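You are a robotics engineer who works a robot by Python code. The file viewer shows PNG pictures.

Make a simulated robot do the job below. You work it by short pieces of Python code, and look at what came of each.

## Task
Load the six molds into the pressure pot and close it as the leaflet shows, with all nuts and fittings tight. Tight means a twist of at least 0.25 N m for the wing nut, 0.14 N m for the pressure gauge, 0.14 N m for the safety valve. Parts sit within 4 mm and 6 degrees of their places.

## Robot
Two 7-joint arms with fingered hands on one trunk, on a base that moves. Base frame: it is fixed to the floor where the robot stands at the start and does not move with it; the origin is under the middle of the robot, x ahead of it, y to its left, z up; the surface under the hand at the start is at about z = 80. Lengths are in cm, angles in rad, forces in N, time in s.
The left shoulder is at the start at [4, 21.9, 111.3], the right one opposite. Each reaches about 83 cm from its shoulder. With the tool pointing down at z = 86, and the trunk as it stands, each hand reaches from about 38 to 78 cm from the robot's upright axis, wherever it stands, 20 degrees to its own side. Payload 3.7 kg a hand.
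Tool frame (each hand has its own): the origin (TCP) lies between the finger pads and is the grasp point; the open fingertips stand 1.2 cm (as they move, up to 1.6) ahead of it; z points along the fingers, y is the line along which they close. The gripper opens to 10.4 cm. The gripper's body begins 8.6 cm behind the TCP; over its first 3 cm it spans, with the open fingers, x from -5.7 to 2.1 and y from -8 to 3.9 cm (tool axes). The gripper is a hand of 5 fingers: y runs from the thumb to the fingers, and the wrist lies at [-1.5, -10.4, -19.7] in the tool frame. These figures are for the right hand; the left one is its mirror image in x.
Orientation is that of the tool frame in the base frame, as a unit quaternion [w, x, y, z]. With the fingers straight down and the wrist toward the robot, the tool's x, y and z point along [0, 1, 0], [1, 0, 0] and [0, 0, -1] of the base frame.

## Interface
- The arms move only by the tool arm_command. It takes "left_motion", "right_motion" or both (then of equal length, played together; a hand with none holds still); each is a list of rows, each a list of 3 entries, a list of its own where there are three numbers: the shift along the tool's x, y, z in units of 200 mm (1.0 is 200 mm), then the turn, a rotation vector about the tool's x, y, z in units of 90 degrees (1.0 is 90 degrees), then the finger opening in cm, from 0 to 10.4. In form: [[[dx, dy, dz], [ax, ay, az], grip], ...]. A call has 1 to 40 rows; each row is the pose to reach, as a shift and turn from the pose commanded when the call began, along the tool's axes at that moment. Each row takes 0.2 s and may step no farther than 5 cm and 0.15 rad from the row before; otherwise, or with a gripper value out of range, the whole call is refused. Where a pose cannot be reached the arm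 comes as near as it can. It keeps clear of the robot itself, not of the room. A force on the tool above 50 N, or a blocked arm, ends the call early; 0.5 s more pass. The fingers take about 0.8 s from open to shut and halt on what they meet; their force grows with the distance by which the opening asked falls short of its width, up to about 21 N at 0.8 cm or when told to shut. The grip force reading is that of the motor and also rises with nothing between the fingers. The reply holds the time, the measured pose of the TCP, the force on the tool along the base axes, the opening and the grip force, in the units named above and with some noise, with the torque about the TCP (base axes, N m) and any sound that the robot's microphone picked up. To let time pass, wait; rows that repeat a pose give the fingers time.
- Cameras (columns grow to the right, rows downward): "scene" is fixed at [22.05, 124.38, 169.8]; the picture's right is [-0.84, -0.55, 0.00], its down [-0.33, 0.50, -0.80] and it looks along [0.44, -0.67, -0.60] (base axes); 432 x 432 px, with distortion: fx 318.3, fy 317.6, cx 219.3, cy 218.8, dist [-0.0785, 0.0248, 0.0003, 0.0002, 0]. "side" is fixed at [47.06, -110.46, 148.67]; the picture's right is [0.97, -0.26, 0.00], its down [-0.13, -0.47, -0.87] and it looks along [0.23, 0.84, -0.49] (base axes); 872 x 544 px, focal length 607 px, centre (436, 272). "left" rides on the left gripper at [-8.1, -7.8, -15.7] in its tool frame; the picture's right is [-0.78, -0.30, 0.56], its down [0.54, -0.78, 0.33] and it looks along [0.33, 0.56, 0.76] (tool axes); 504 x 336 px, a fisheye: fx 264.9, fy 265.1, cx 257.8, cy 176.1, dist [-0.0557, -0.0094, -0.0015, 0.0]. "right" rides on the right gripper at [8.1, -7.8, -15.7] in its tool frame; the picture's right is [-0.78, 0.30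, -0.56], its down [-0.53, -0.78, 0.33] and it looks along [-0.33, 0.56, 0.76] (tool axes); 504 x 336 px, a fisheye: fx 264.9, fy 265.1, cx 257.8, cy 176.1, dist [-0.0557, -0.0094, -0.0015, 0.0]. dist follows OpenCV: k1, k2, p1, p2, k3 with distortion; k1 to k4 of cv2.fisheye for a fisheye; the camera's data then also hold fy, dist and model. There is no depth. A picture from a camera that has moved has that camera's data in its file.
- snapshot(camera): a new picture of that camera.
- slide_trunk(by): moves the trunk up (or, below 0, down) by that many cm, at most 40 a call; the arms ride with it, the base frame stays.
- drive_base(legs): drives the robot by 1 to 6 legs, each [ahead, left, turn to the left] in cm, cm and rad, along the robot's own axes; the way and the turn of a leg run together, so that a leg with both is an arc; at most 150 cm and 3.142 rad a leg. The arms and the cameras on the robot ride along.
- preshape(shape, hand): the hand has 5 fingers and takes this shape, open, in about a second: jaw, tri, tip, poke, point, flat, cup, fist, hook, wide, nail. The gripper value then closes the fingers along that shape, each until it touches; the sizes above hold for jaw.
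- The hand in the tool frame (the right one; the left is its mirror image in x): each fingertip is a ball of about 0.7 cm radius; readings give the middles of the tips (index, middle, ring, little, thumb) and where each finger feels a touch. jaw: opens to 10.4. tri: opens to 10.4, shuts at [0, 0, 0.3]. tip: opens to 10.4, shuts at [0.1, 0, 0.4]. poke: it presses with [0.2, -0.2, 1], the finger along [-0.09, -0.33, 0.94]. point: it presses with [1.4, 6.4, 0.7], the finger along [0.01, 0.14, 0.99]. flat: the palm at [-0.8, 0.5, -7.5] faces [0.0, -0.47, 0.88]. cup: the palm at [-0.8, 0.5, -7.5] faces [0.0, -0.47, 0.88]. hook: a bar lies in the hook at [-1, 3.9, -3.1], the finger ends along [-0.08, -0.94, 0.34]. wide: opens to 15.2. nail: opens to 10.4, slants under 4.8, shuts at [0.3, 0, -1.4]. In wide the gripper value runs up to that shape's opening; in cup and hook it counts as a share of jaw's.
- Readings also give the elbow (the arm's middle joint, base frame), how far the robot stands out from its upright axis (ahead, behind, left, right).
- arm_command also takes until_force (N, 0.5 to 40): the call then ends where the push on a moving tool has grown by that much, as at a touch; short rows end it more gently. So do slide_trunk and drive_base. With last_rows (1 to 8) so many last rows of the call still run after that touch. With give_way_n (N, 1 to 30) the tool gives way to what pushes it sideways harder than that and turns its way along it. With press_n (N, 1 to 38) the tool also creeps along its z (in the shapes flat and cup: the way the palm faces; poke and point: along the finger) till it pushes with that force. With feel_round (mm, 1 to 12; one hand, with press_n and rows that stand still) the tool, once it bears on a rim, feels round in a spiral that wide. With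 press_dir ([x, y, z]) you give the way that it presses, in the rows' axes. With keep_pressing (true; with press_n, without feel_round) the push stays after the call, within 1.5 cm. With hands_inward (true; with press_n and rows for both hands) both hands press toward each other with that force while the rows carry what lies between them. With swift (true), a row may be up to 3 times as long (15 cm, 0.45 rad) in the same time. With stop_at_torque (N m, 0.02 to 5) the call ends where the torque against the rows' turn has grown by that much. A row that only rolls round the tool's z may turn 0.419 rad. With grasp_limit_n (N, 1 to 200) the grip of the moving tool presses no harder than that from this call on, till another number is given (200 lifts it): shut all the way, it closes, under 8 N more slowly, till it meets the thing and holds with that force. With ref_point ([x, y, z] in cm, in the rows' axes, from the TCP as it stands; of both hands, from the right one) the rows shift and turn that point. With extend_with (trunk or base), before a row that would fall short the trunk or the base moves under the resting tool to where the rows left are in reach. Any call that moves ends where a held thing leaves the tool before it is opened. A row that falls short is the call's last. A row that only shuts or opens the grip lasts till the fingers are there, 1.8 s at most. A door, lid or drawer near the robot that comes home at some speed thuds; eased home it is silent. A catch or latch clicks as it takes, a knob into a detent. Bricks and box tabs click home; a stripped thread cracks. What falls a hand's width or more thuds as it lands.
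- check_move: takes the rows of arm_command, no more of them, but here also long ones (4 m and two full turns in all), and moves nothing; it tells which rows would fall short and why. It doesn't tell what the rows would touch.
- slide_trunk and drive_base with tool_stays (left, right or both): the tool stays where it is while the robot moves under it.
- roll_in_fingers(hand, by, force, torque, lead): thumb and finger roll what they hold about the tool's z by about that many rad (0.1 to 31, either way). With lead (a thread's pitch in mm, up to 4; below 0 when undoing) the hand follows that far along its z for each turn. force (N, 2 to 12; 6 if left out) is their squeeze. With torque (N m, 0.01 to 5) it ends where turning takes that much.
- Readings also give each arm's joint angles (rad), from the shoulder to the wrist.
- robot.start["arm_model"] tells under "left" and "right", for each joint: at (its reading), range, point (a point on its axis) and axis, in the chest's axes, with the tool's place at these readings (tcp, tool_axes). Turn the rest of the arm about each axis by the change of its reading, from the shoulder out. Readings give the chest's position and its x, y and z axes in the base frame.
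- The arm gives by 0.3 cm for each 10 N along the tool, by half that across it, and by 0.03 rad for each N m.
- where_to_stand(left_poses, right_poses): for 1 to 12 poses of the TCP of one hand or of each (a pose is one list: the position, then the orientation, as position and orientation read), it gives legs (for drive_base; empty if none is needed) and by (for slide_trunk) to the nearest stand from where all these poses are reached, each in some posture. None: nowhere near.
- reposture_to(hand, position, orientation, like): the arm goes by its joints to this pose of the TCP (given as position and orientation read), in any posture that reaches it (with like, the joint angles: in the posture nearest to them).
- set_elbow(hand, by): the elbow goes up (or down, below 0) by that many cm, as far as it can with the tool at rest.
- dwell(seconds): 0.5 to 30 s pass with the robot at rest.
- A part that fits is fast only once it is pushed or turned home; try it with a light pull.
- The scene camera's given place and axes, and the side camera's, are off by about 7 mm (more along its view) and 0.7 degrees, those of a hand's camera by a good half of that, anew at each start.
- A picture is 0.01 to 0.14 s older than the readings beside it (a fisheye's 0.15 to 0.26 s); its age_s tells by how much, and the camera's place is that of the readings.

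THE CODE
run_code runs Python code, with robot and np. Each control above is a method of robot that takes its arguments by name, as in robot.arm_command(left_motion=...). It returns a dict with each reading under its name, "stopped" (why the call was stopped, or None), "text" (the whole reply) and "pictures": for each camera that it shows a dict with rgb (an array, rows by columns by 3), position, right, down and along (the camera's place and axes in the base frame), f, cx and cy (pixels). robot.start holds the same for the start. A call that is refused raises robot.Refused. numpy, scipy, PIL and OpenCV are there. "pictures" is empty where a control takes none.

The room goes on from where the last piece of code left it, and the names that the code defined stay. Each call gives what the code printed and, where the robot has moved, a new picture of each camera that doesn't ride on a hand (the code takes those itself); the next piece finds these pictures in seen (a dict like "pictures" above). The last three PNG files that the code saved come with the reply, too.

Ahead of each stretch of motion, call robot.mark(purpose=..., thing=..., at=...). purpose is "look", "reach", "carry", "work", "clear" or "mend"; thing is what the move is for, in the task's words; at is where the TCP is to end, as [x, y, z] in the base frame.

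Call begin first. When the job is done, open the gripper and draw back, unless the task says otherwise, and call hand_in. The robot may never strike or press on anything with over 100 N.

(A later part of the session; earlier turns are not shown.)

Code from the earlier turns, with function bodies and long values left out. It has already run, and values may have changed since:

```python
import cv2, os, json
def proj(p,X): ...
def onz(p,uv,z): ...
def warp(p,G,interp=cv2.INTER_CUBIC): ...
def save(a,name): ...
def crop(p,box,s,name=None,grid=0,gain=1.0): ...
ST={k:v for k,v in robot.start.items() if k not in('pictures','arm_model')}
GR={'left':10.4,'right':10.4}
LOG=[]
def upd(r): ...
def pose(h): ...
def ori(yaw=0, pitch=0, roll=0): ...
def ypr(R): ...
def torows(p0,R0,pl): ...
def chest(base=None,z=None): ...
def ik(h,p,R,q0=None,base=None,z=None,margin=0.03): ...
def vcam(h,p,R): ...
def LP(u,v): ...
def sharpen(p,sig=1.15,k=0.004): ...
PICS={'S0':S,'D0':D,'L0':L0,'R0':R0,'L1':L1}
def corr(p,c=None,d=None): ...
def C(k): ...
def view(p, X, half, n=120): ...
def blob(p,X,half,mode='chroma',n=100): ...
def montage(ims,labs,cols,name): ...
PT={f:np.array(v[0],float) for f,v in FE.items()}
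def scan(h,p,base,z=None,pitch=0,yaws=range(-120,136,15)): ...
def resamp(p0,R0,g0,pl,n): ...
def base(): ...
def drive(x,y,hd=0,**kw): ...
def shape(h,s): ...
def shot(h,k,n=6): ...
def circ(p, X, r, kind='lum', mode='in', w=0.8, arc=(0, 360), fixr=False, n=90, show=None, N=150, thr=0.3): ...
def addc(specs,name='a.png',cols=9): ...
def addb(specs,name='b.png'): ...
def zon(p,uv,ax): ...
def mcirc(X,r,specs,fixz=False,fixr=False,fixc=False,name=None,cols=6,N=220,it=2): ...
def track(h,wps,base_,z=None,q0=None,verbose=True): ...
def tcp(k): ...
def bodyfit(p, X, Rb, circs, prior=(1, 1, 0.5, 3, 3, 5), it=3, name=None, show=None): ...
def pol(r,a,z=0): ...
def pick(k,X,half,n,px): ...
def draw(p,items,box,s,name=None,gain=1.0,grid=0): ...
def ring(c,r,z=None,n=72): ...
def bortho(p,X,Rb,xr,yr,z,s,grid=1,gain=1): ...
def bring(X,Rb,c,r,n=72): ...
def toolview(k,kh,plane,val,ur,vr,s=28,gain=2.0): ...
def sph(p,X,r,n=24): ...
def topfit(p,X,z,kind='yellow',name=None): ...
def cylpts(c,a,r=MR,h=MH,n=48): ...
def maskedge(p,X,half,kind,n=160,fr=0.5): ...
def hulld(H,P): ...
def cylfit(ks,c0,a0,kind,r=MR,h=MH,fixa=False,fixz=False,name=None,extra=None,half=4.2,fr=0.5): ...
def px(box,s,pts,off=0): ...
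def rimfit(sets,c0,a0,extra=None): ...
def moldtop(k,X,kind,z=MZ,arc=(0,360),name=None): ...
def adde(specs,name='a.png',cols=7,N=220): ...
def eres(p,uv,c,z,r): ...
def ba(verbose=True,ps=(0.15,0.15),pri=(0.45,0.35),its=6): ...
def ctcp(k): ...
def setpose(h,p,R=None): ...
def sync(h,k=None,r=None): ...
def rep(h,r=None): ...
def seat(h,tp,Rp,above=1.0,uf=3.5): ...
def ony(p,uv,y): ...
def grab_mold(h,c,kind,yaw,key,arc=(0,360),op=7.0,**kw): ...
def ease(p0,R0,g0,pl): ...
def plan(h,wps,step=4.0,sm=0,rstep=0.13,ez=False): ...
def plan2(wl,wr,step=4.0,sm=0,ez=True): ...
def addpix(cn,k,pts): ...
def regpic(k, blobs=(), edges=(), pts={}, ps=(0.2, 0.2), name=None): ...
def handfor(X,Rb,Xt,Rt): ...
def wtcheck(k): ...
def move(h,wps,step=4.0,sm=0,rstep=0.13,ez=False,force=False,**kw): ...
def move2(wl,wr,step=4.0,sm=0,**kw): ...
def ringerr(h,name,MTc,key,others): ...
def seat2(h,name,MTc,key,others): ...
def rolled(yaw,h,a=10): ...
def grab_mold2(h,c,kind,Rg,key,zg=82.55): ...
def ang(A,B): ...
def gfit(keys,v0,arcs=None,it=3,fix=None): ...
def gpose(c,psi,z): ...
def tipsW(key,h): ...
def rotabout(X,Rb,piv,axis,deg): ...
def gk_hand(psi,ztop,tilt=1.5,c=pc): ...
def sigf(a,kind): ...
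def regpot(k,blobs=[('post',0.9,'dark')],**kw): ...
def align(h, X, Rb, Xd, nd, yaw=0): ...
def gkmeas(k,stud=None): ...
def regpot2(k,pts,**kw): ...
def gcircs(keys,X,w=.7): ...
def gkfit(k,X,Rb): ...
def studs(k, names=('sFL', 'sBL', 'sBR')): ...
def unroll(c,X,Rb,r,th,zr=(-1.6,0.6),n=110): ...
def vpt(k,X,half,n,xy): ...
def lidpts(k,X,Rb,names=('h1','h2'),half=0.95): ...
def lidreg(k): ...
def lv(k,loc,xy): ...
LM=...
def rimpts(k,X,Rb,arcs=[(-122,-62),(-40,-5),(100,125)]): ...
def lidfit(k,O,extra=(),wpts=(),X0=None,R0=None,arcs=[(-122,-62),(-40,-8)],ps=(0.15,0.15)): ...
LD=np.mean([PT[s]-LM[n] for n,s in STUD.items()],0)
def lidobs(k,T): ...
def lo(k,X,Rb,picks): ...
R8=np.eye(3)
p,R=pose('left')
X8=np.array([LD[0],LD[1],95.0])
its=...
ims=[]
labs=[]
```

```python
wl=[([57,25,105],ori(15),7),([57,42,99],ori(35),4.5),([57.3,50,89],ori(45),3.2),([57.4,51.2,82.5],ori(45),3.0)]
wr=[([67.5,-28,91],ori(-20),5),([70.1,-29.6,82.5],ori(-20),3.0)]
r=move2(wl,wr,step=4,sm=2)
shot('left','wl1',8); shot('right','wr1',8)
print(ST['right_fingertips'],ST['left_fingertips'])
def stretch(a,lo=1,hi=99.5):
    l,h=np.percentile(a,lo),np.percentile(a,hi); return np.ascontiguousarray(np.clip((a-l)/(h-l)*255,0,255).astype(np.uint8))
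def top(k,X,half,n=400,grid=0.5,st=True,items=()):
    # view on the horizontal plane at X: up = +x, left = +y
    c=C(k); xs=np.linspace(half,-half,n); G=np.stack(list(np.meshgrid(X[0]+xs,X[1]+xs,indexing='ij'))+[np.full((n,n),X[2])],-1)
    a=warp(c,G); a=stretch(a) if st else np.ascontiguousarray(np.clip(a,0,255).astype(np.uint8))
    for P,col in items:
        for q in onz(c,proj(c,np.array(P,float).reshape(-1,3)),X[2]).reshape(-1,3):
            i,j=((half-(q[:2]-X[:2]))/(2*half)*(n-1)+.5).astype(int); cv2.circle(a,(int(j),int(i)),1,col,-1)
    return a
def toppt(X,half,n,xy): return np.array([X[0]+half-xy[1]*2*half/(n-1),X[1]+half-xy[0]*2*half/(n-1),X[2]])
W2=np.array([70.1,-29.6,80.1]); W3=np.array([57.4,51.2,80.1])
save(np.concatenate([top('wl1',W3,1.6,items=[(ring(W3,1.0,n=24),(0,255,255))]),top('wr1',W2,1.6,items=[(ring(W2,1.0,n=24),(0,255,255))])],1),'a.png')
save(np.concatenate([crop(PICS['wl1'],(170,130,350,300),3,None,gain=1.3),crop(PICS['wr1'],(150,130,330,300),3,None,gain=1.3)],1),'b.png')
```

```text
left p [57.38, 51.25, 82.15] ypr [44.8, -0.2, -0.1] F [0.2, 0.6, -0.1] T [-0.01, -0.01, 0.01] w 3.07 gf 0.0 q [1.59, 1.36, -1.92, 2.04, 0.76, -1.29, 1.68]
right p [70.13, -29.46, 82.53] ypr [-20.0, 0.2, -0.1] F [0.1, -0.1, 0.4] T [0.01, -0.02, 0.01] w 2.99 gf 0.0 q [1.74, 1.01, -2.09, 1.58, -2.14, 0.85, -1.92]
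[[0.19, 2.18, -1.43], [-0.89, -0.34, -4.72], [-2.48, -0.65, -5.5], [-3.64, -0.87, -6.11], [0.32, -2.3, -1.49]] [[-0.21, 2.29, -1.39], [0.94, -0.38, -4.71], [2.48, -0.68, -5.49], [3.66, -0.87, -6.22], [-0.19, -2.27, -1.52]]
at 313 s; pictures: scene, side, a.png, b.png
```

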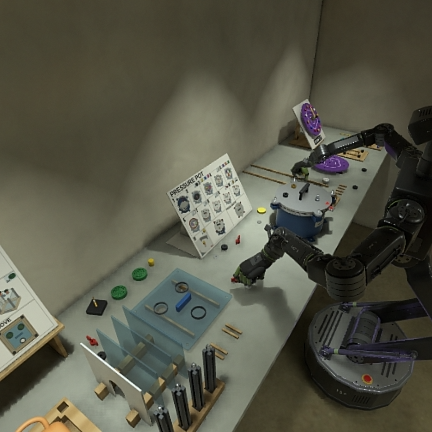

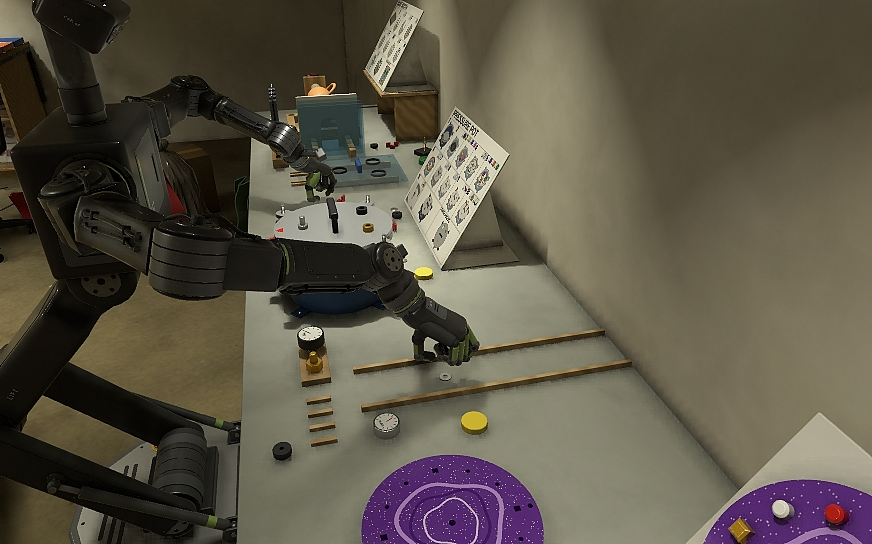

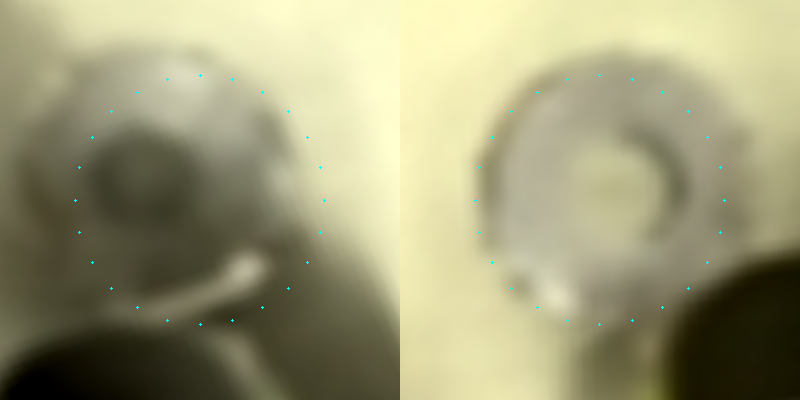

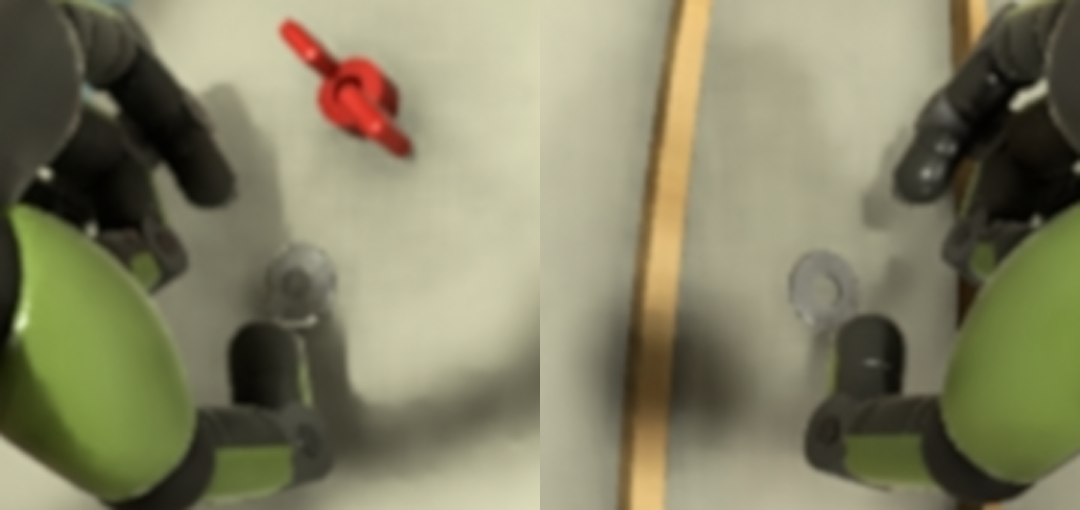

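```python
W2=toppt(W2,1.6,400,(220,189)); W3=toppt(W3,1.6,400,(150,180)); print(W2,W3)
NM={'right':np.array([0.27,-0.03,-0.9]),'left':np.array([-0.22,0.0,-0.9])}
def nailgo(h,W,z):
    p,R=pose(h); R=ori(ypr(R)[0]); t=W-R@NM[h]; t[2]=z; return t,R
t,Rn=nailgo('right',W2,79.75)
r=move('right',[(t,Rn,3.1)],step=1.0,ez=True,until_force=4)
def washview(h,k,W,half=2.6,r_=1.06):
    shot(h,k,8); p,R=tcp(k); m=p+R@NM[h]; m[2]=W[2]; T_=tipsW(k,h); c=C(k)
    a=top(k,W,half,520,items=[(ring(W,r_,n=24),(0,255,255)),(m,(255,0,255)),(ring(m,0.2,n=8),(255,0,255))]+[(sph(c,T_[i],0.7,16),(255,255,0)) for i in (0,4)]); print('tips',np.round(T_[[0,4]],2).tolist(),'mid',np.round(m,2)); return a
save(washview('right','wr2',W2),'a.png')
```

```text
[ 70.18421053 -29.76441103  80.1       ] [57.55639098 51.59699248 80.1       ]
right p [70.08, -29.91, 79.72] ypr [-20.1, 0.2, -0.1] F [0.0, -0.4, -0.4] T [-0.03, 0.01, 0.0] w 2.99 gf 0.0 q [1.67, 1.0, -2.1, 1.54, -2.19, 0.8, -1.88]
tips [[72.23, -30.41, 81.07], [68.06, -28.75, 81.11]] mid [ 70.18 -29.58  80.1 ]
at 315 s; pictures: scene, side, a.png
```

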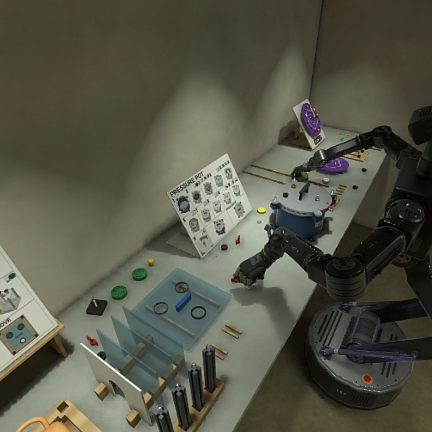

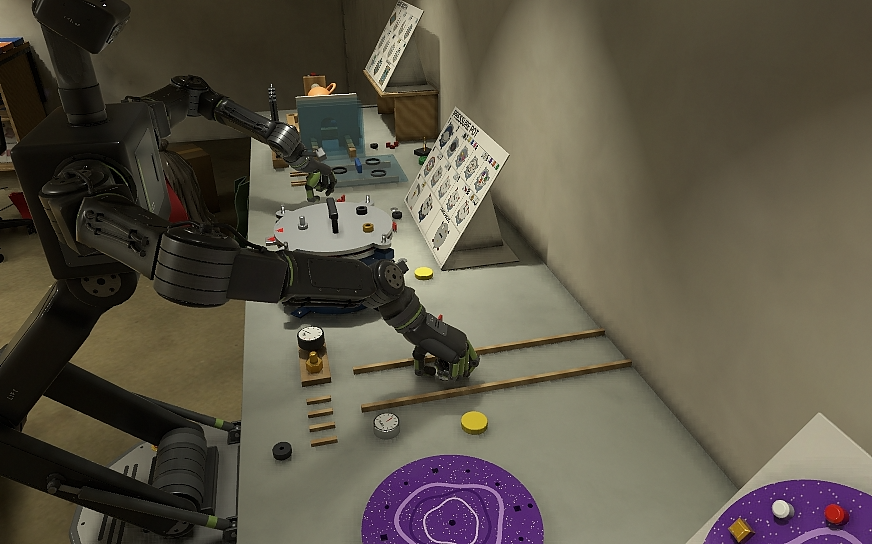

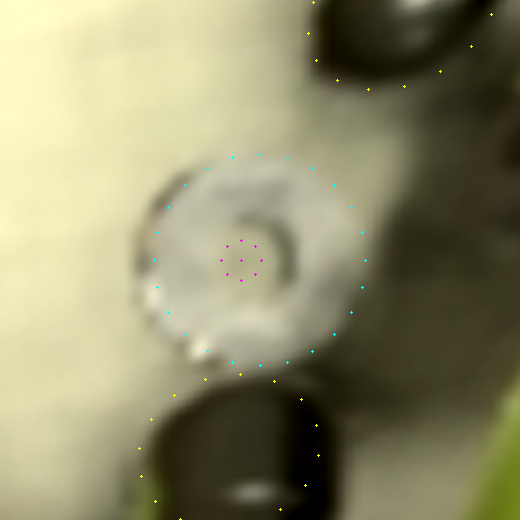

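```python
def rel(h,rows,**kw):
    # rows: (world shift from the commanded pose, world turn about z in deg, grip)
    p,R=pose(h); out=[[(R.T@np.array(d,float)/20).tolist(),(R.T@np.array([0,0,np.radians(a)])/(np.pi/2)).tolist(),float(g)] for d,a,g in rows]
    r=upd(robot.arm_command(**{h+'_motion':out},**kw)); GR[h]=float(rows[-1][2]); sync(h,r=r); rep(h,r); return r
def nailpick(h,e,op=3.1,lim=5):
    e=[e[0],e[1],0]
    r=rel(h,[(e,0,op)]*5,press_n=3); print(r['text'].split('\n')[0][:300])
    r=rel(h,[([0,0,0],0,0.0)]*2,press_n=3,grasp_limit_n=lim)
    r=rel(h,[([0,0,0.8*i],0,0.0) for i in (1,2,3,3.6,3.8,3.8)])
    return r
r=nailpick('right',[-0.03,-0.1])
shot('right','wr3',8); print(ST['right_fingertips'])
crop(PICS['wr3'],(210,160,320,280),8,'a.png',gain=1.6)
```

```text
right p [70.07, -29.79, 79.22] ypr [-20.0, -0.2, 0.2] F [0.1, -1.2, 3.6] T [0.03, -0.03, 0.01] w 3.04 gf 0.0 q [1.66, 1.0, -2.1, 1.53, -2.18, 0.78, -1.88]
      {'right_mean force': [0.25, -0.46, 1.04], 'right_touch': [[0.57, 1.85, -0.66], None, None, None, [0.13, -2.29, -0.7]]}
clock: 315.8
right p [70.15, -29.9, 79.36] ypr [-19.9, -0.1, 0.3] F [-0.1, -0.8, 5.6] T [0.03, -0.04, -0.01] w 1.58 gf 3.6 q [1.66, 1.0, -2.1, 1.53, -2.18, 0.78, -1.88]
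      {'right_mean force': [0.84, -0.32, 3.49], 'right_touch': [[0.36, 0.84, -0.67], None, None, None, [0.15, -1.22, -0.63]]}
right p [70.09, -29.86, 82.09] ypr [-20.0, -0.4, 0.2] F [0.0, 0.3, 0.0] T [-0.01, -0.02, 0.0] w 1.47 gf 4.9 q [1.72, 1.02, -2.08, 1.56, -2.13, 0.84, -1.94]
      {'right_touch': [[-0.06, 0.8, -0.81], None, None, None, [0.08, -1.09, -0.71]]}
[[0.31, 1.43, -1.32], [-0.98, -0.26, -5.73], [-2.49, -0.6, -6.29], [-3.66, -0.62, -6.92], [0.35, -1.72, -1.51]]
at 318 s; pictures: scene, side, a.png
```

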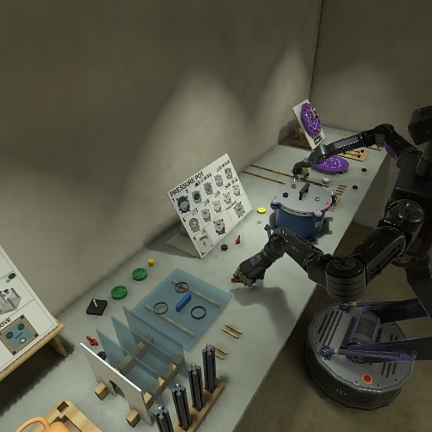

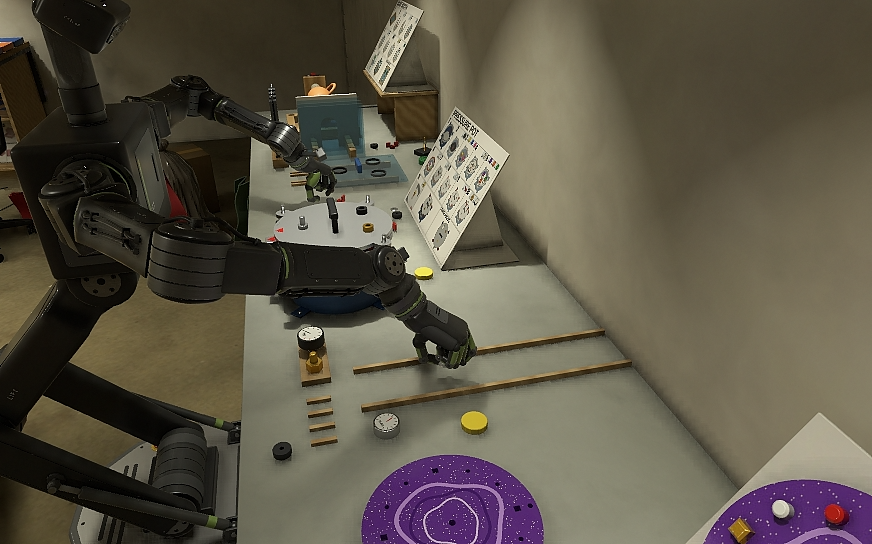

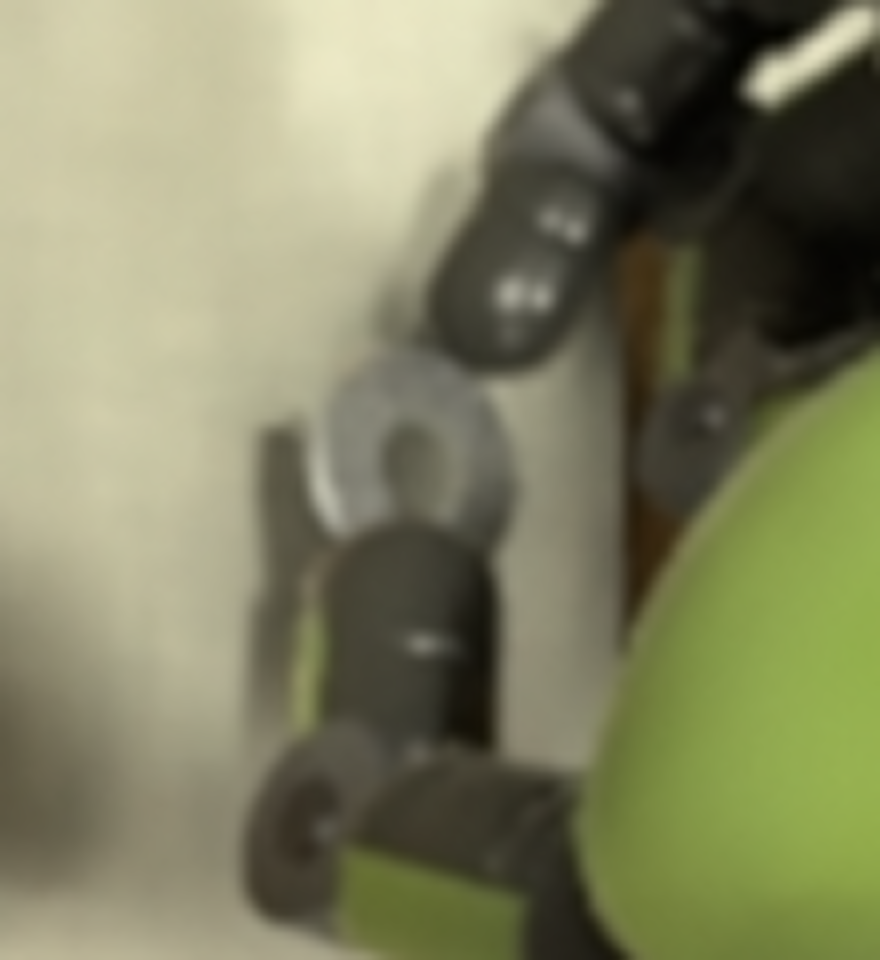

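```python
def tooltop(k,Xt,half=1.8,n=360,items=(),st=True):
    # view on the plane z=const of the tool; up = +y tool, left = +x tool
    c=C(k); p,R=ctcp(k); xs=np.linspace(half,-half,n); Y,X=np.meshgrid(Xt[1]+xs,Xt[0]+xs,indexing='ij'); G=p+np.stack([X,Y,np.full((n,n),Xt[2])],-1)@R.T
    a=warp(c,G); a=stretch(a) if st else np.ascontiguousarray(np.clip(a,0,255).astype(np.uint8))
    for P,col in items:
        for q in np.array(P,float).reshape(-1,3):
            j,i=((half-(q[:2]-Xt[:2]))/(2*half)*(n-1)+.5).astype(int); cv2.circle(a,(int(j),int(i)),1,col,-1)
    return a
WT=np.array([0.25,-0.15,-0.88])
save(tooltop('wr3',WT,n=540,items=[(ring(WT,1.06,n=24),(0,255,255)),(ring(WT,0.48,n=12),(0,255,255))]),'a.png')
ims=[];labs=[]
for s,ks in [('sFL',['gk10','gk8','gk7','gk6','gk10s','ld0']),('sBL',['gk10','gk8','gk6','grvs','gk10s','ld0']),('sBR',['gk10','gk8','gr0','lt0','gk10s','ld8']),('sFR',['orv','ld8','gk10s','ld8s','grvs','lt0'])]:
    for k in ks:
        a,G_=view(C(k),PT[s],1.5,180); a=stretch(a); cv2.drawMarker(a,(90,90),(0,255,255),cv2.MARKER_CROSS,7,1); ims.append(a); labs.append(s+k)
montage(ims,labs,6,'b.png')
```

```text
at 318 s; pictures: a.png, b.png
```

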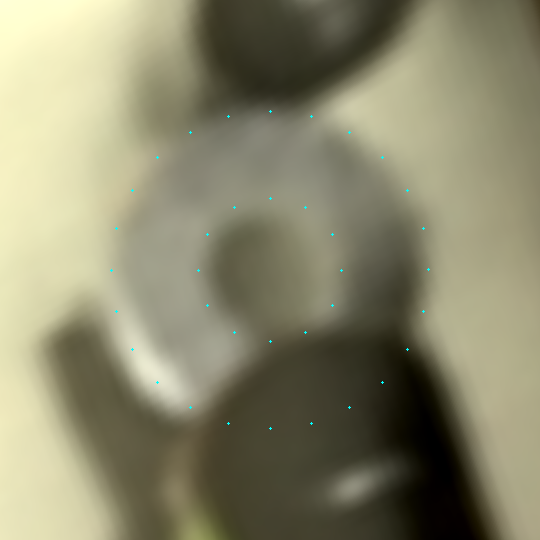

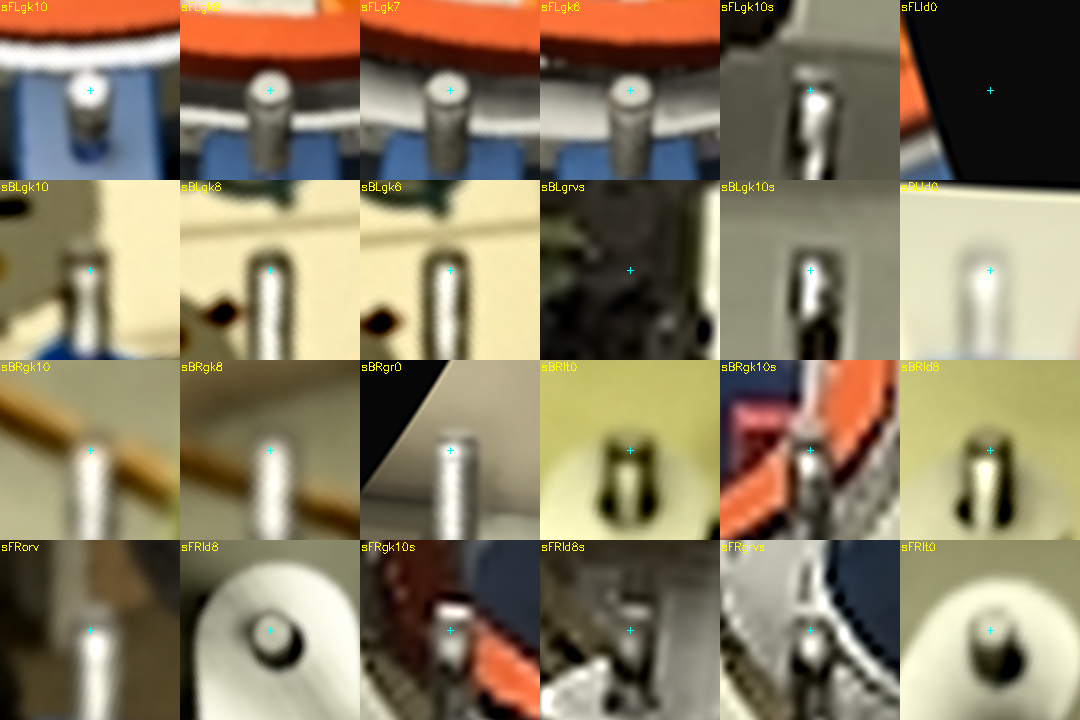

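```python
for s in ('sFL','sBL','sBR','sFR'): PT[s][2]=96.65
robot.mark(purpose='reach',thing='washer',at=[float(W3[0]),float(W3[1]),79.3])
t,Rn=nailgo('left',W3,79.7)
r=move('left',[(t,Rn,3.1)],step=1.0,ez=True,until_force=4)
save(washview('left','wl2',W3),'a.png')
```

```text
left p [57.25, 51.5, 79.68] ypr [44.8, -0.2, -0.1] F [0.5, 0.0, 0.6] T [-0.01, -0.01, -0.03] w 3.07 gf 0.0 q [1.54, 1.34, -1.93, 2.0, 0.7, -1.23, 1.72]
      {'right_touch': [[-0.09, 0.87, -0.8], None, None, None, [0.09, -1.04, -0.73]]}
tips [[59.04, 52.98, 81.12], [55.79, 49.78, 81.26]] mid [57.42 51.36 80.1 ]
at 320 s; pictures: scene, side, a.png
```

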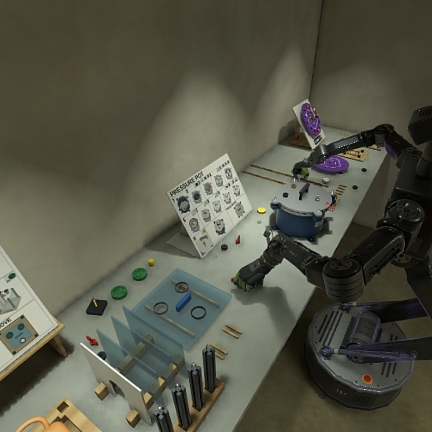

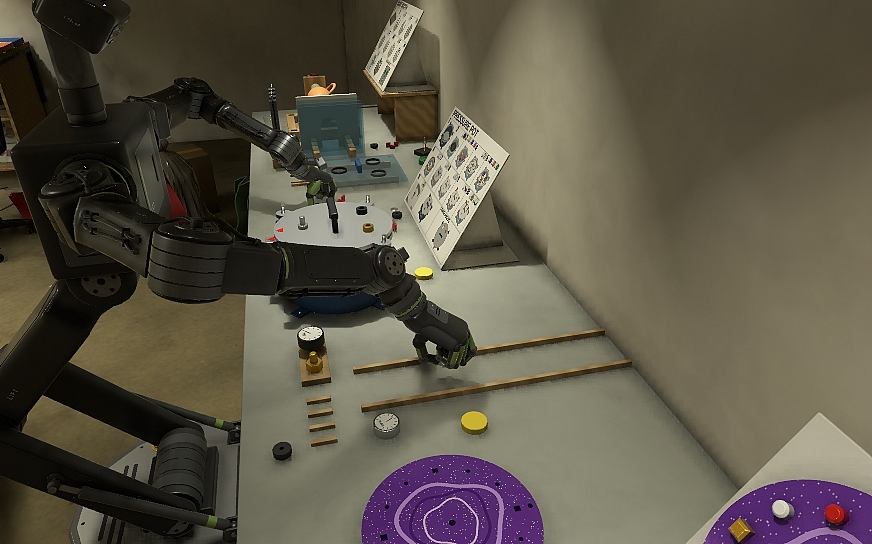

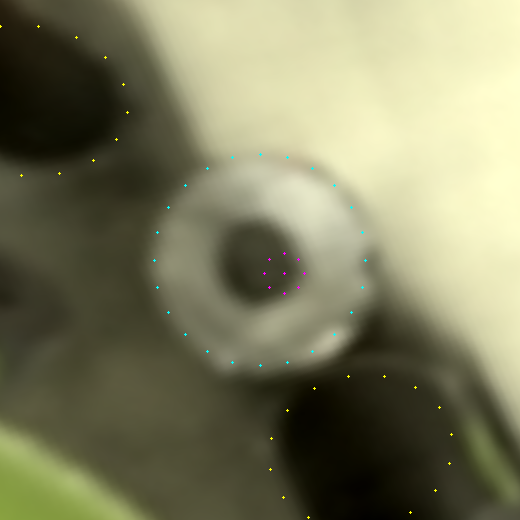

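```python
r=nailpick('left',[0.02,0.12])
shot('left','wl3',8)
WTL=np.array([-0.22,0.05,-0.88])
save(tooltop('wl3',WTL,n=540,items=[(ring(WTL,1.06,n=24),(0,255,255)),(ring(WTL,0.48,n=12),(0,255,255))]),'a.png')
```

```text
left p [57.35, 51.8, 79.27] ypr [44.9, 0.0, -0.3] F [0.8, 1.5, 3.8] T [-0.02, -0.05, -0.01] w 3.07 gf 0.1 q [1.52, 1.34, -1.93, 1.99, 0.69, -1.22, 1.73]
      {'left_mean force': [0.14, 0.31, 1.47], 'left_touch': [[-0.57, 1.82, -0.7], None, None, None, None], 'right_touch': [[-0.09, 0.89, -0.8], None, None, None, [0.09, -1.05, -0.68]]}
clock: 321.3
left p [57.4, 51.69, 79.37] ypr [44.8, 0.0, -0.2] F [0.7, 1.7, 3.7] T [0.0, 0.0, 0.0] w 1.77 gf 3.0 q [1.52, 1.34, -1.93, 1.99, 0.7, -1.23, 1.73]
      {'left_mean force': [0.54, 0.63, 3.34], 'left_touch': [[-0.51, 1.16, -0.66], None, None, None, [-0.22, -1.17, -0.74]], 'right_touch': [[-0.05, 0.91, -0.75], None, None, None, [0.04, -1.03, -0.7]]}
left p [57.29, 51.77, 82.02] ypr [44.8, -0.1, -0.1] F [-0.9, 0.6, 0.8] T [0.01, 0.0, -0.02] w 1.57 gf 3.0 q [1.57, 1.37, -1.89, 2.03, 0.76, -1.28, 1.66]
      {'left_touch': [[-0.09, 0.95, -0.66], None, None, None, [-0.36, -1.12, -0.81]], 'right_touch': [[-0.08, 0.93, -0.64], None, None, None, [0.23, -1.05, -0.66]]}
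at 324 s; pictures: scene, side, a.png
```

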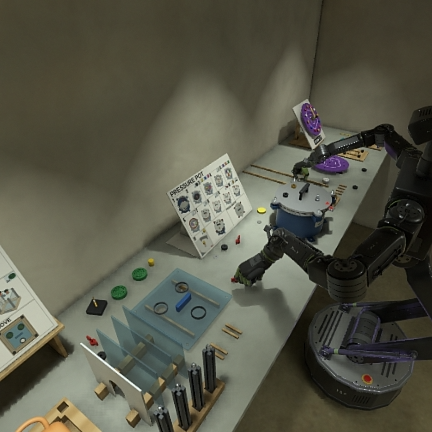

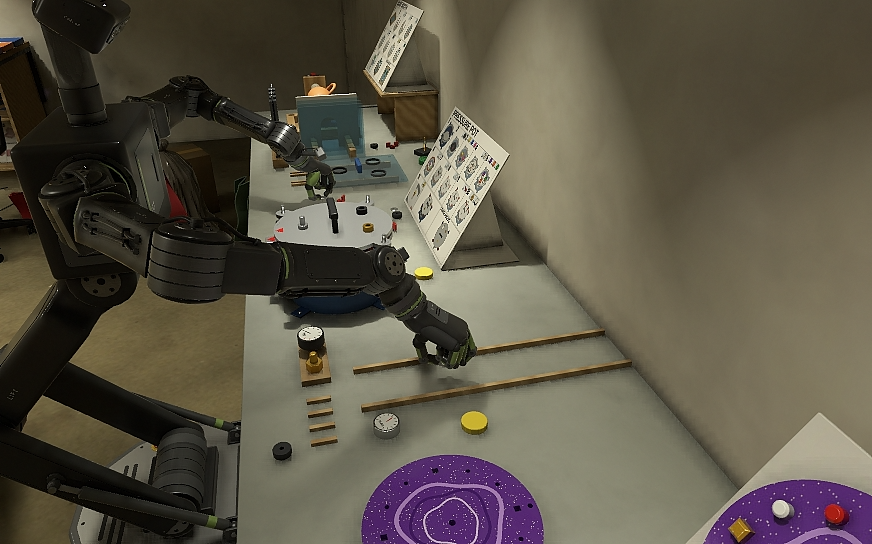

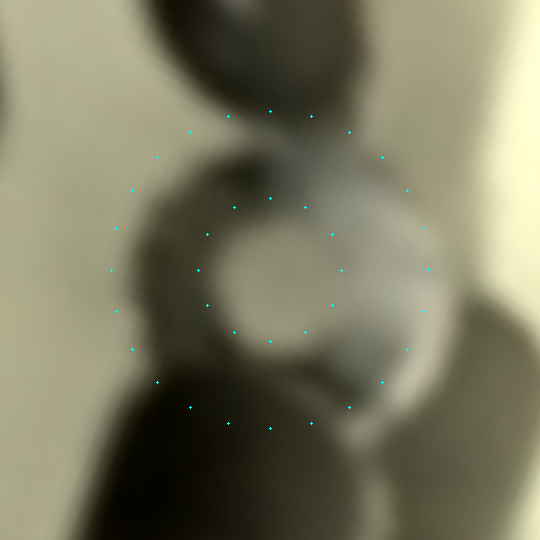

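```python
WTL=np.array([-0.33,-0.08,-0.88]); b_=base()
p,R=pose('right')
for y in (-20,-35,-50):
    track('right',[(p,R),([62,-20,99],ori(-25)),([46.2,-3.3,98],ori(y)),([46.2,-3.3,94.4],ori(y))],b_)[-1]
pl,Rl=pose('left')
for y in (10,30):
    track('left',[(pl,Rl),([55,35,99],ori(35)),([46.5,14.6,98],ori(y)),([46.5,14.6,94.4],ori(y))],b_)
print(); track('left',[([46.5,14.6,98],ori(20)),([76.1,44.4,90],ori(30)),([76.1,44.4,79.3],ori(30)),([65,15.6,100],ori(20)),([65,15.6,94.4],ori(20)),([72.1,14.4,100],ori(90)),([72.1,14.4,79.3],ori(90)),([72.1,14.4,79.3],ori(105)),([72.1,14.4,101],ori(90)),([64.8,-4.9,98],ori(40)),([64.8,-4.9,94.4],ori(40))],b_)
```

```text
r [70.0, -30.0, 82.1] [-20.0, -0.0, 0.0] err 0.0 [1.71, 1.02, -2.08, 1.54, -2.11, 0.83, -1.96] el [35.0, -39.0, 113.0]
   r [62, -20, 99] [-25.0, -0.0, 0.0] err 0.0 [2.08, 1.04, -1.94, 2.01, -1.94, 1.41, -1.73] el [32.0, -39.0, 119.0]
   r [46.2, -3.3, 98.0] [-20.0, -0.0, 0.0] err 0.3 [2.11, 0.61, -1.77, 2.48, -1.73, 1.67, -0.97] el [40.0, -29.0, 125.0]
   r [46.2, -3.3, 94.4] [-20.0, -0.0, 0.0] err 0.9 [1.92, 0.59, -1.75, 2.48, -1.88, 1.75, -0.94] el [43.0, -29.0, 120.0]
   r [70.0, -30.0, 82.1] [-20.0, -0.0, 0.0] err 0.0 [1.71, 1.02, -2.08, 1.54, -2.11, 0.83, -1.96] el [35.0, -39.0, 113.0]
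   r [62, -20, 99] [-25.0, -0.0, 0.0] err 0.0 [2.08, 1.04, -1.94, 2.01, -1.94, 1.41, -1.73] el [32.0, -39.0, 119.0]
   r [46.2, -3.3, 98.0] [-35.0, -0.0, 0.0] err 0.0 [2.13, 0.51, -1.8, 2.42, -1.61, 1.75, -0.71] el [41.0, -26.0, 126.0]
   r [46.2, -3.3, 94.4] [-35.0, -0.0, 0.0] err 0.0 [2.06, 0.48, -1.88, 2.45, -1.72, 1.72, -0.63] el [43.0, -25.0, 124.0]
   r [70.0, -30.0, 82.1] [-20.0, -0.0, 0.0] err 0.0 [1.71, 1.02, -2.08, 1.54, -2.11, 0.83, -1.96] el [35.0, -39.0, 113.0]
   r [62, -20, 99] [-25.0, -0.0, 0.0] err 0.0 [2.08, 1.04, -1.94, 2.01, -1.94, 1.41, -1.73] el [32.0, -39.0, 119.0]
   r [46.2, -3.3, 98.0] [-50.0, -0.0, 0.0] err 0.0 [2.13, 0.43, -1.82, 2.33, -1.48, 1.81, -0.48] el [42.0, -24.0, 127.0]
   r [46.2, -3.3, 94.4] [-50.0, -0.0, 0.0] err 0.0 [2.06, 0.4, -1.89, 2.35, -1.58, 1.78, -0.41] el [43.0, -23.0, 125.0]
   l [57.3, 51.8, 82.0] [45.0, -0.0, -0.0] err 0.0 [1.56, 1.34, -1.89, 2.0, 0.76, -1.27, 1.67] el [26.0, 62.0, 110.0]
   l [55, 35, 99] [35.0, -0.0, 0.0] err 0.0 [1.89, 1.02, -1.65, 2.25, 1.2, -1.77, 1.76] el [34.0, 57.0, 117.0]
   l [46.5, 14.6, 98.0] [10.0, -0.0, 0.0] err 0.0 [1.88, 0.41, -1.56, 2.38, 1.32, -1.8, 2.1] el [45.0, 42.0, 120.0]
   l [46.5, 14.6, 94.4] [10.0, -0.0, 0.0] err 0.0 [1.81, 0.39, -1.65, 2.4, 1.2, -1.78, 2.15] el [46.0, 42.0, 118.0]
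   l [57.3, 51.8, 82.0] [45.0, -0.0, -0.0] err 0.0 [1.56, 1.34, -1.89, 2.0, 0.76, -1.27, 1.67] el [26.0, 62.0, 110.0]
   l [55, 35, 99] [35.0, -0.0, 0.0] err 0.0 [1.89, 1.02, -1.65, 2.25, 1.2, -1.77, 1.76] el [34.0, 57.0, 117.0]
   l [46.5, 14.6, 98.0] [30.0, -0.0, 0.0] err 0.0 [1.89, 0.29, -1.57, 2.27, 1.46, -1.96, 2.44] el [46.0, 38.0, 121.0]
   l [46.5, 14.6, 94.4] [30.0, -0.0, 0.0] err 0.0 [1.82, 0.27, -1.65, 2.29, 1.36, -1.93, 2.48] el [47.0, 38.0, 119.0]

   l [46.5, 14.6, 98.0] [20.0, -0.0, 0.0] err 0.0 [1.95, 0.34, -1.61, 2.33, 1.41, -1.83, 2.28] el [45.0, 40.0, 122.0]
   l [76.1, 44.4, 90.0] [30.0, -0.0, 0.0] err 0.0 [1.71, 0.8, -1.86, 1.33, 1.11, -1.13, 1.21] el [40.0, 53.0, 114.0]
   l [76.1, 44.4, 79.3] [30.0, -0.0, 0.0] err 0.0 [1.52, 0.75, -1.91, 1.25, 0.98, -0.95, 1.34] el [41.0, 52.0, 109.0]
   l [65.0, 15.6, 100.0] [20.0, -0.0, 0.0] err 0.0 [1.9, 0.38, -1.7, 1.72, 1.23, -1.58, 1.67] el [45.0, 41.0, 121.0]
   l [65.0, 15.6, 94.4] [20.0, -0.0, 0.0] err 0.0 [1.81, 0.38, -1.77, 1.76, 1.13, -1.53, 1.75] el [46.0, 41.0, 118.0]
   l [72.1, 14.4, 100.0] [90.0, -0.0, 0.0] err 0.0 [1.78, -0.34, -1.96, 0.27, 1.5, -1.98, 2.02] el [45.0, 19.0, 117.0]
   l [72.1, 14.4, 79.3] [90.0, -0.0, 0.0] err 0.4 [1.37, -0.37, -1.81, 0.19, 1.16, -1.71, 2.16] el [45.0, 18.0, 105.0]
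   l [72.1, 14.4, 79.3] [105.0, -0.0, 0.0] err 2.3 [1.37, -0.37, -1.65, 0.14, 1.09, -1.8, 2.34] el [45.0, 18.0, 105.0]
   l [72.1, 14.4, 101.0] [90.0, -0.0, 0.0] err 0.0 [1.8, -0.37, -2.05, 0.21, 1.57, -1.98, 1.98] el [45.0, 18.0, 117.0]
   l [64.8, -4.9, 98.0] [40.0, -0.0, 0.0] err 0.8 [1.74, -0.37, -1.57, 0.9, 1.12, -1.83, 1.87] el [45.0, 18.0, 116.0]
   l [64.8, -4.9, 94.4] [40.0, -0.0, 0.0] err 0.7 [1.65, -0.37, -1.57, 0.92, 1.04, -1.82, 1.9] el [45.0, 18.0, 113.0]
at 324 s; pictures: none, as the robot has not moved
```

```python
for y in (-80,-95):
    track('left',[([65,15.6,98],ori(0)),([70,19,101],ori(y/2)),([72.5,15,100],ori(y)),([72.1,14.4,90],ori(y)),([72.1,14.4,79.3],ori(y)),([72.1,14.4,101],ori(y)),([64.8,-4.9,98],ori(-30)),([64.8,-4.9,94.4],ori(-30))],b_,q0=[1.9,0.38,-1.7,1.72,1.23,-1.58,1.4]); print()
```

```text
l [65.0, 15.6, 98.0] [-0.0, -0.0, 0.0] err 0.0 [1.82, 0.5, -1.67, 1.81, 1.16, -1.38, 1.36] el [45.0, 45.0, 118.0]
   l [70, 19, 101] [-40.0, -0.0, 0.0] err 0.0 [1.73, 0.62, -1.5, 1.5, 1.56, -1.11, 0.21] el [43.0, 48.0, 116.0]
   l [72.5, 15.0, 100.0] [-80.0, -0.0, 0.0] err 0.0 [1.61, 0.33, -1.32, 0.93, 1.9, -1.36, -0.8] el [47.0, 40.0, 113.0]
   l [72.1, 14.4, 90.0] [-80.0, -0.0, 0.0] err 0.0 [1.45, 0.36, -1.36, 1.0, 1.85, -1.19, -0.84] el [47.0, 41.0, 108.0]
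   l [72.1, 14.4, 79.3] [-80.0, -0.0, 0.0] err 0.0 [1.27, 0.31, -1.38, 0.9, 1.82, -1.06, -0.99] el [46.0, 39.0, 103.0]
   l [72.1, 14.4, 101.0] [-80.0, -0.0, 0.0] err 0.0 [1.63, 0.32, -1.32, 0.94, 1.91, -1.36, -0.78] el [47.0, 40.0, 114.0]
   l [64.8, -4.9, 98.0] [-30.0, -0.0, 0.0] err 0.0 [1.72, 0.01, -1.55, 1.36, 1.22, -1.2, 0.91] el [48.0, 30.0, 116.0]
   l [64.8, -4.9, 94.4] [-30.0, -0.0, 0.0] err 0.0 [1.66, 0.02, -1.6, 1.38, 1.16, -1.15, 0.95] el [48.0, 30.0, 114.0]

   l [65.0, 15.6, 98.0] [-0.0, -0.0, 0.0] err 0.0 [1.82, 0.5, -1.67, 1.81, 1.16, -1.38, 1.36] el [45.0, 45.0, 118.0]
   l [70, 19, 101] [-48.0, -0.0, 0.0] err 0.0 [1.7, 0.61, -1.46, 1.45, 1.64, -1.12, 0.02] el [44.0, 48.0, 115.0]
   l [72.5, 15.0, 100.0] [-95.0, -0.0, 0.0] err 0.0 [1.63, 0.2, -1.28, 0.65, 1.96, -1.55, -1.16] el [48.0, 36.0, 114.0]
   l [72.1, 14.4, 90.0] [-95.0, -0.0, 0.0] err 0.0 [1.45, 0.24, -1.31, 0.76, 1.92, -1.39, -1.2] el [48.0, 37.0, 108.0]
   l [72.1, 14.4, 79.3] [-95.0, -0.0, 0.0] err 0.0 [1.29, 0.17, -1.33, 0.61, 1.9, -1.28, -1.37] el [47.0, 35.0, 103.0]
   l [72.1, 14.4, 101.0] [-95.0, -0.0, 0.0] err 0.0 [1.64, 0.2, -1.28, 0.67, 1.97, -1.55, -1.13] el [48.0, 36.0, 114.0]
   l [64.8, -4.9, 98.0] [-30.0, -0.0, 0.0] err 0.0 [1.72, 0.01, -1.55, 1.36, 1.21, -1.2, 0.91] el [48.0, 30.0, 116.0]
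   l [64.8, -4.9, 94.4] [-30.0, -0.0, 0.0] err 0.0 [1.66, 0.02, -1.59, 1.38, 1.15, -1.15, 0.94] el [48.0, 30.0, 114.0]
at 324 s; pictures: none, as the robot has not moved
```

```python
def over(h,s,Wt,yaw,d):
    # TCP pose that puts the held ring's centre over the stud, its underside d above the stud's top
    R=ori(yaw); t=PT[s]-R@Wt; t[2]=PT[s][2]+d-0.66; return t,R
t,Rh=over('right','sFR',WT,-45,2.2)
robot.mark(purpose='carry',thing='washer',at=[float(t[0]),float(t[1]),94.4])
wr=[([68.5,-28.5,91],ori(-22),None),([60,-20,99.5],ori(-32),None),([49,-7,101],ori(-43),None),(t,Rh,None)]
wl=[([57,50,91],ori(40),None),([52,33,100],ori(15),None)]
r=move2(wl,wr,step=4,sm=2)
shot('right','wr4',8); shot('side','wr4s',8)
LC2=np.array([LD[0],LD[1],95.0]); PT['portY']=LC2+LM['port']; PT['nip']=LC2+LM['nip']
its=[(ring(LC2,12.05,n=100),(0,255,255))]+[(LC2+LM[n],(255,0,255)) for n in LM]+[(PT[s],(0,255,0)) for s in ('sBR','sFR','sFL','sBL')]
draw(C('wr4'),its,np.array((0,0,340,300)),3,'a.png'); draw(C('wr4s'),its,np.array((250,190,330,270)),10,'b.png')
```

```text
left p [52.21, 33.08, 100.11] ypr [15.2, 0.2, 0.0] F [0.0, 0.8, 0.3] T [0.02, -0.02, -0.04] w 1.56 gf 3.0 q [1.94, 1.14, -1.58, 2.4, 1.26, -1.64, 1.5]
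right p [46.21, -3.36, 98.01] ypr [-44.8, 0.3, 0.2] F [-0.7, 0.1, 0.3] T [-0.01, 0.0, -0.02] w 1.46 gf 4.9 q [2.24, 0.42, -1.88, 2.37, -1.48, 1.7, -0.55]
      {'left_touch': [[-0.21, 1.02, -0.67], None, None, None, [-0.33, -1.17, -0.84]], 'right_touch': [[-0.03, 0.89, -0.75], None, None, None, [0.11, -1.1, -0.71]]}
at 327 s; pictures: scene, side, a.png, b.png
```

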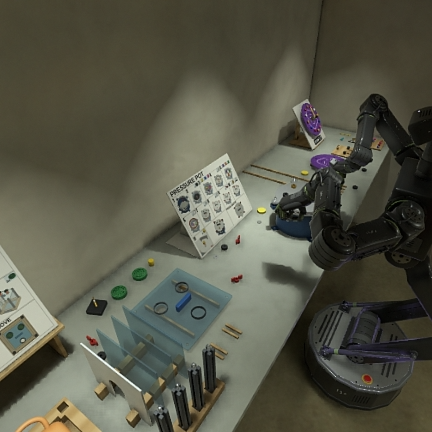

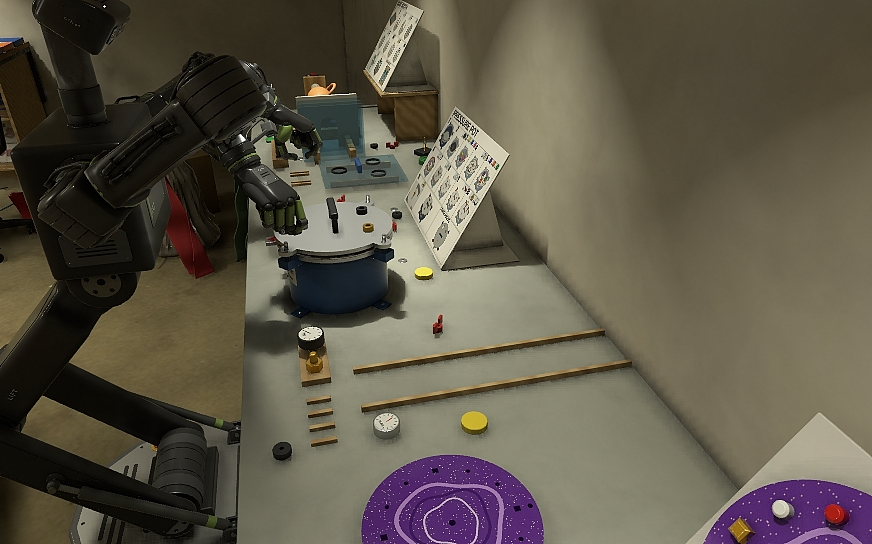

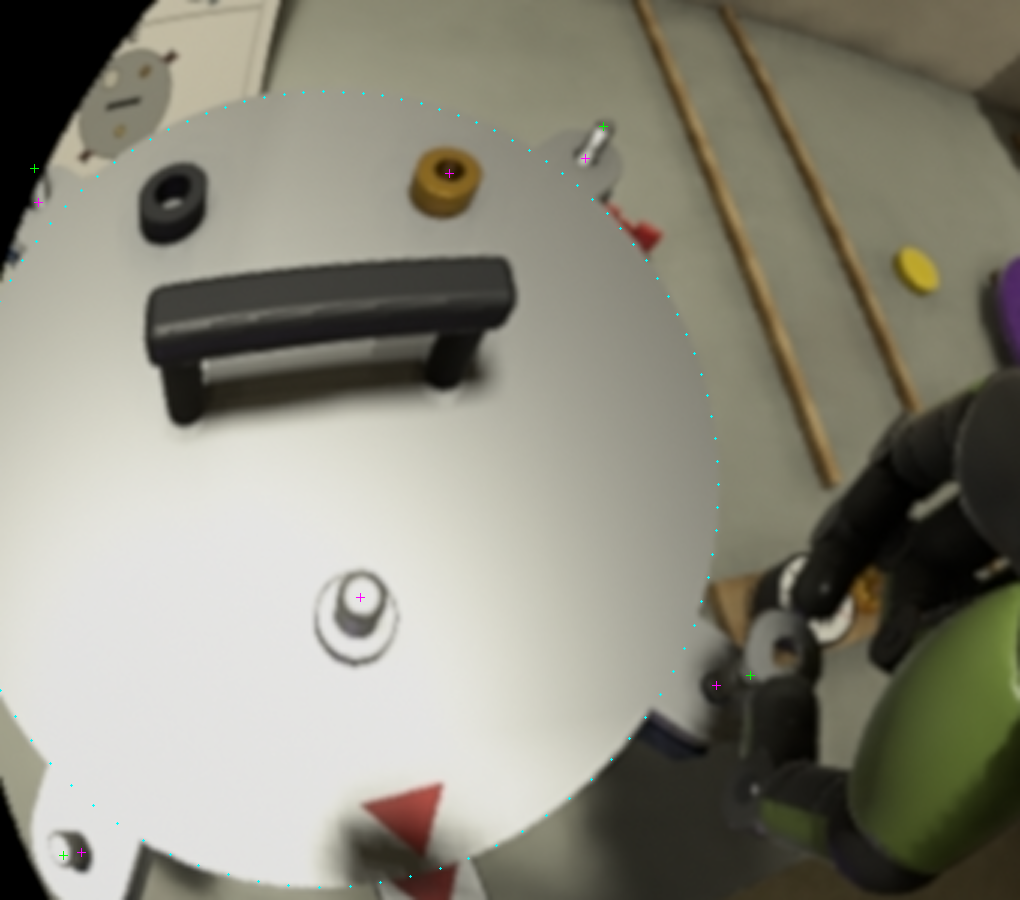

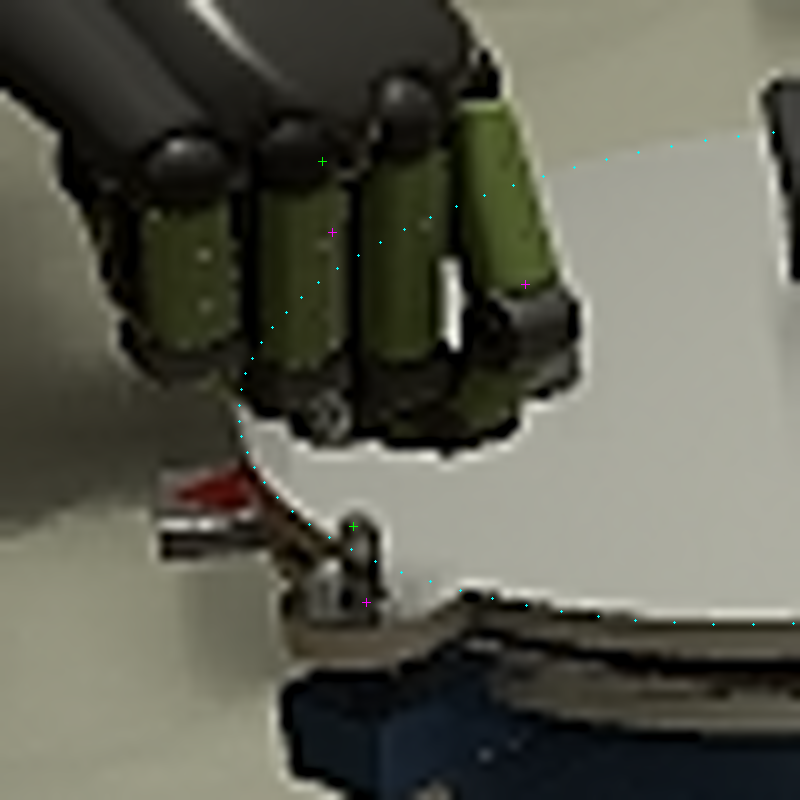

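```python
PT['portB']=LC2+np.array([6.62,4.45,1.15]); PT['hFR']=LC2+LM['h2']
def zoomset(k,names,half=1.5,n=200,name=None):
    ims=[]
    for s in names:
        a=top(k,PT[s],half,n); cv2.drawMarker(a,(n//2,n//2),(0,255,255),cv2.MARKER_CROSS,7,1); cv2.putText(a,s+' '+k,(2,11),0,0.4,(255,255,0),1); ims.append(a)
    a=np.concatenate(ims,1)
    if name: save(a,name)
    return a
names=['portY','portB','nip','sFL','sFR','sBR']
save(np.concatenate([zoomset(k,names) for k in ('wr4','lt0','ld8')],0),'a.png')
save(tooltop('wr4',WT,half=2.7,n=540,items=[(ring(WT,1.06,n=24),(0,255,255)),(ring(WT,0.48,n=12),(0,255,255))]),'b.png')
```

```text
code159:7: RuntimeWarning: invalid value encountered in divide
  l,h=np.percentile(a,lo),np.percentile(a,hi); return np.ascontiguousarray(np.clip((a-l)/(h-l)*255,0,255).astype(np.uint8))
code159:7: RuntimeWarning: invalid value encountered in cast
  l,h=np.percentile(a,lo),np.percentile(a,hi); return np.ascontiguousarray(np.clip((a-l)/(h-l)*255,0,255).astype(np.uint8))
at 327 s; pictures: a.png, b.png
```

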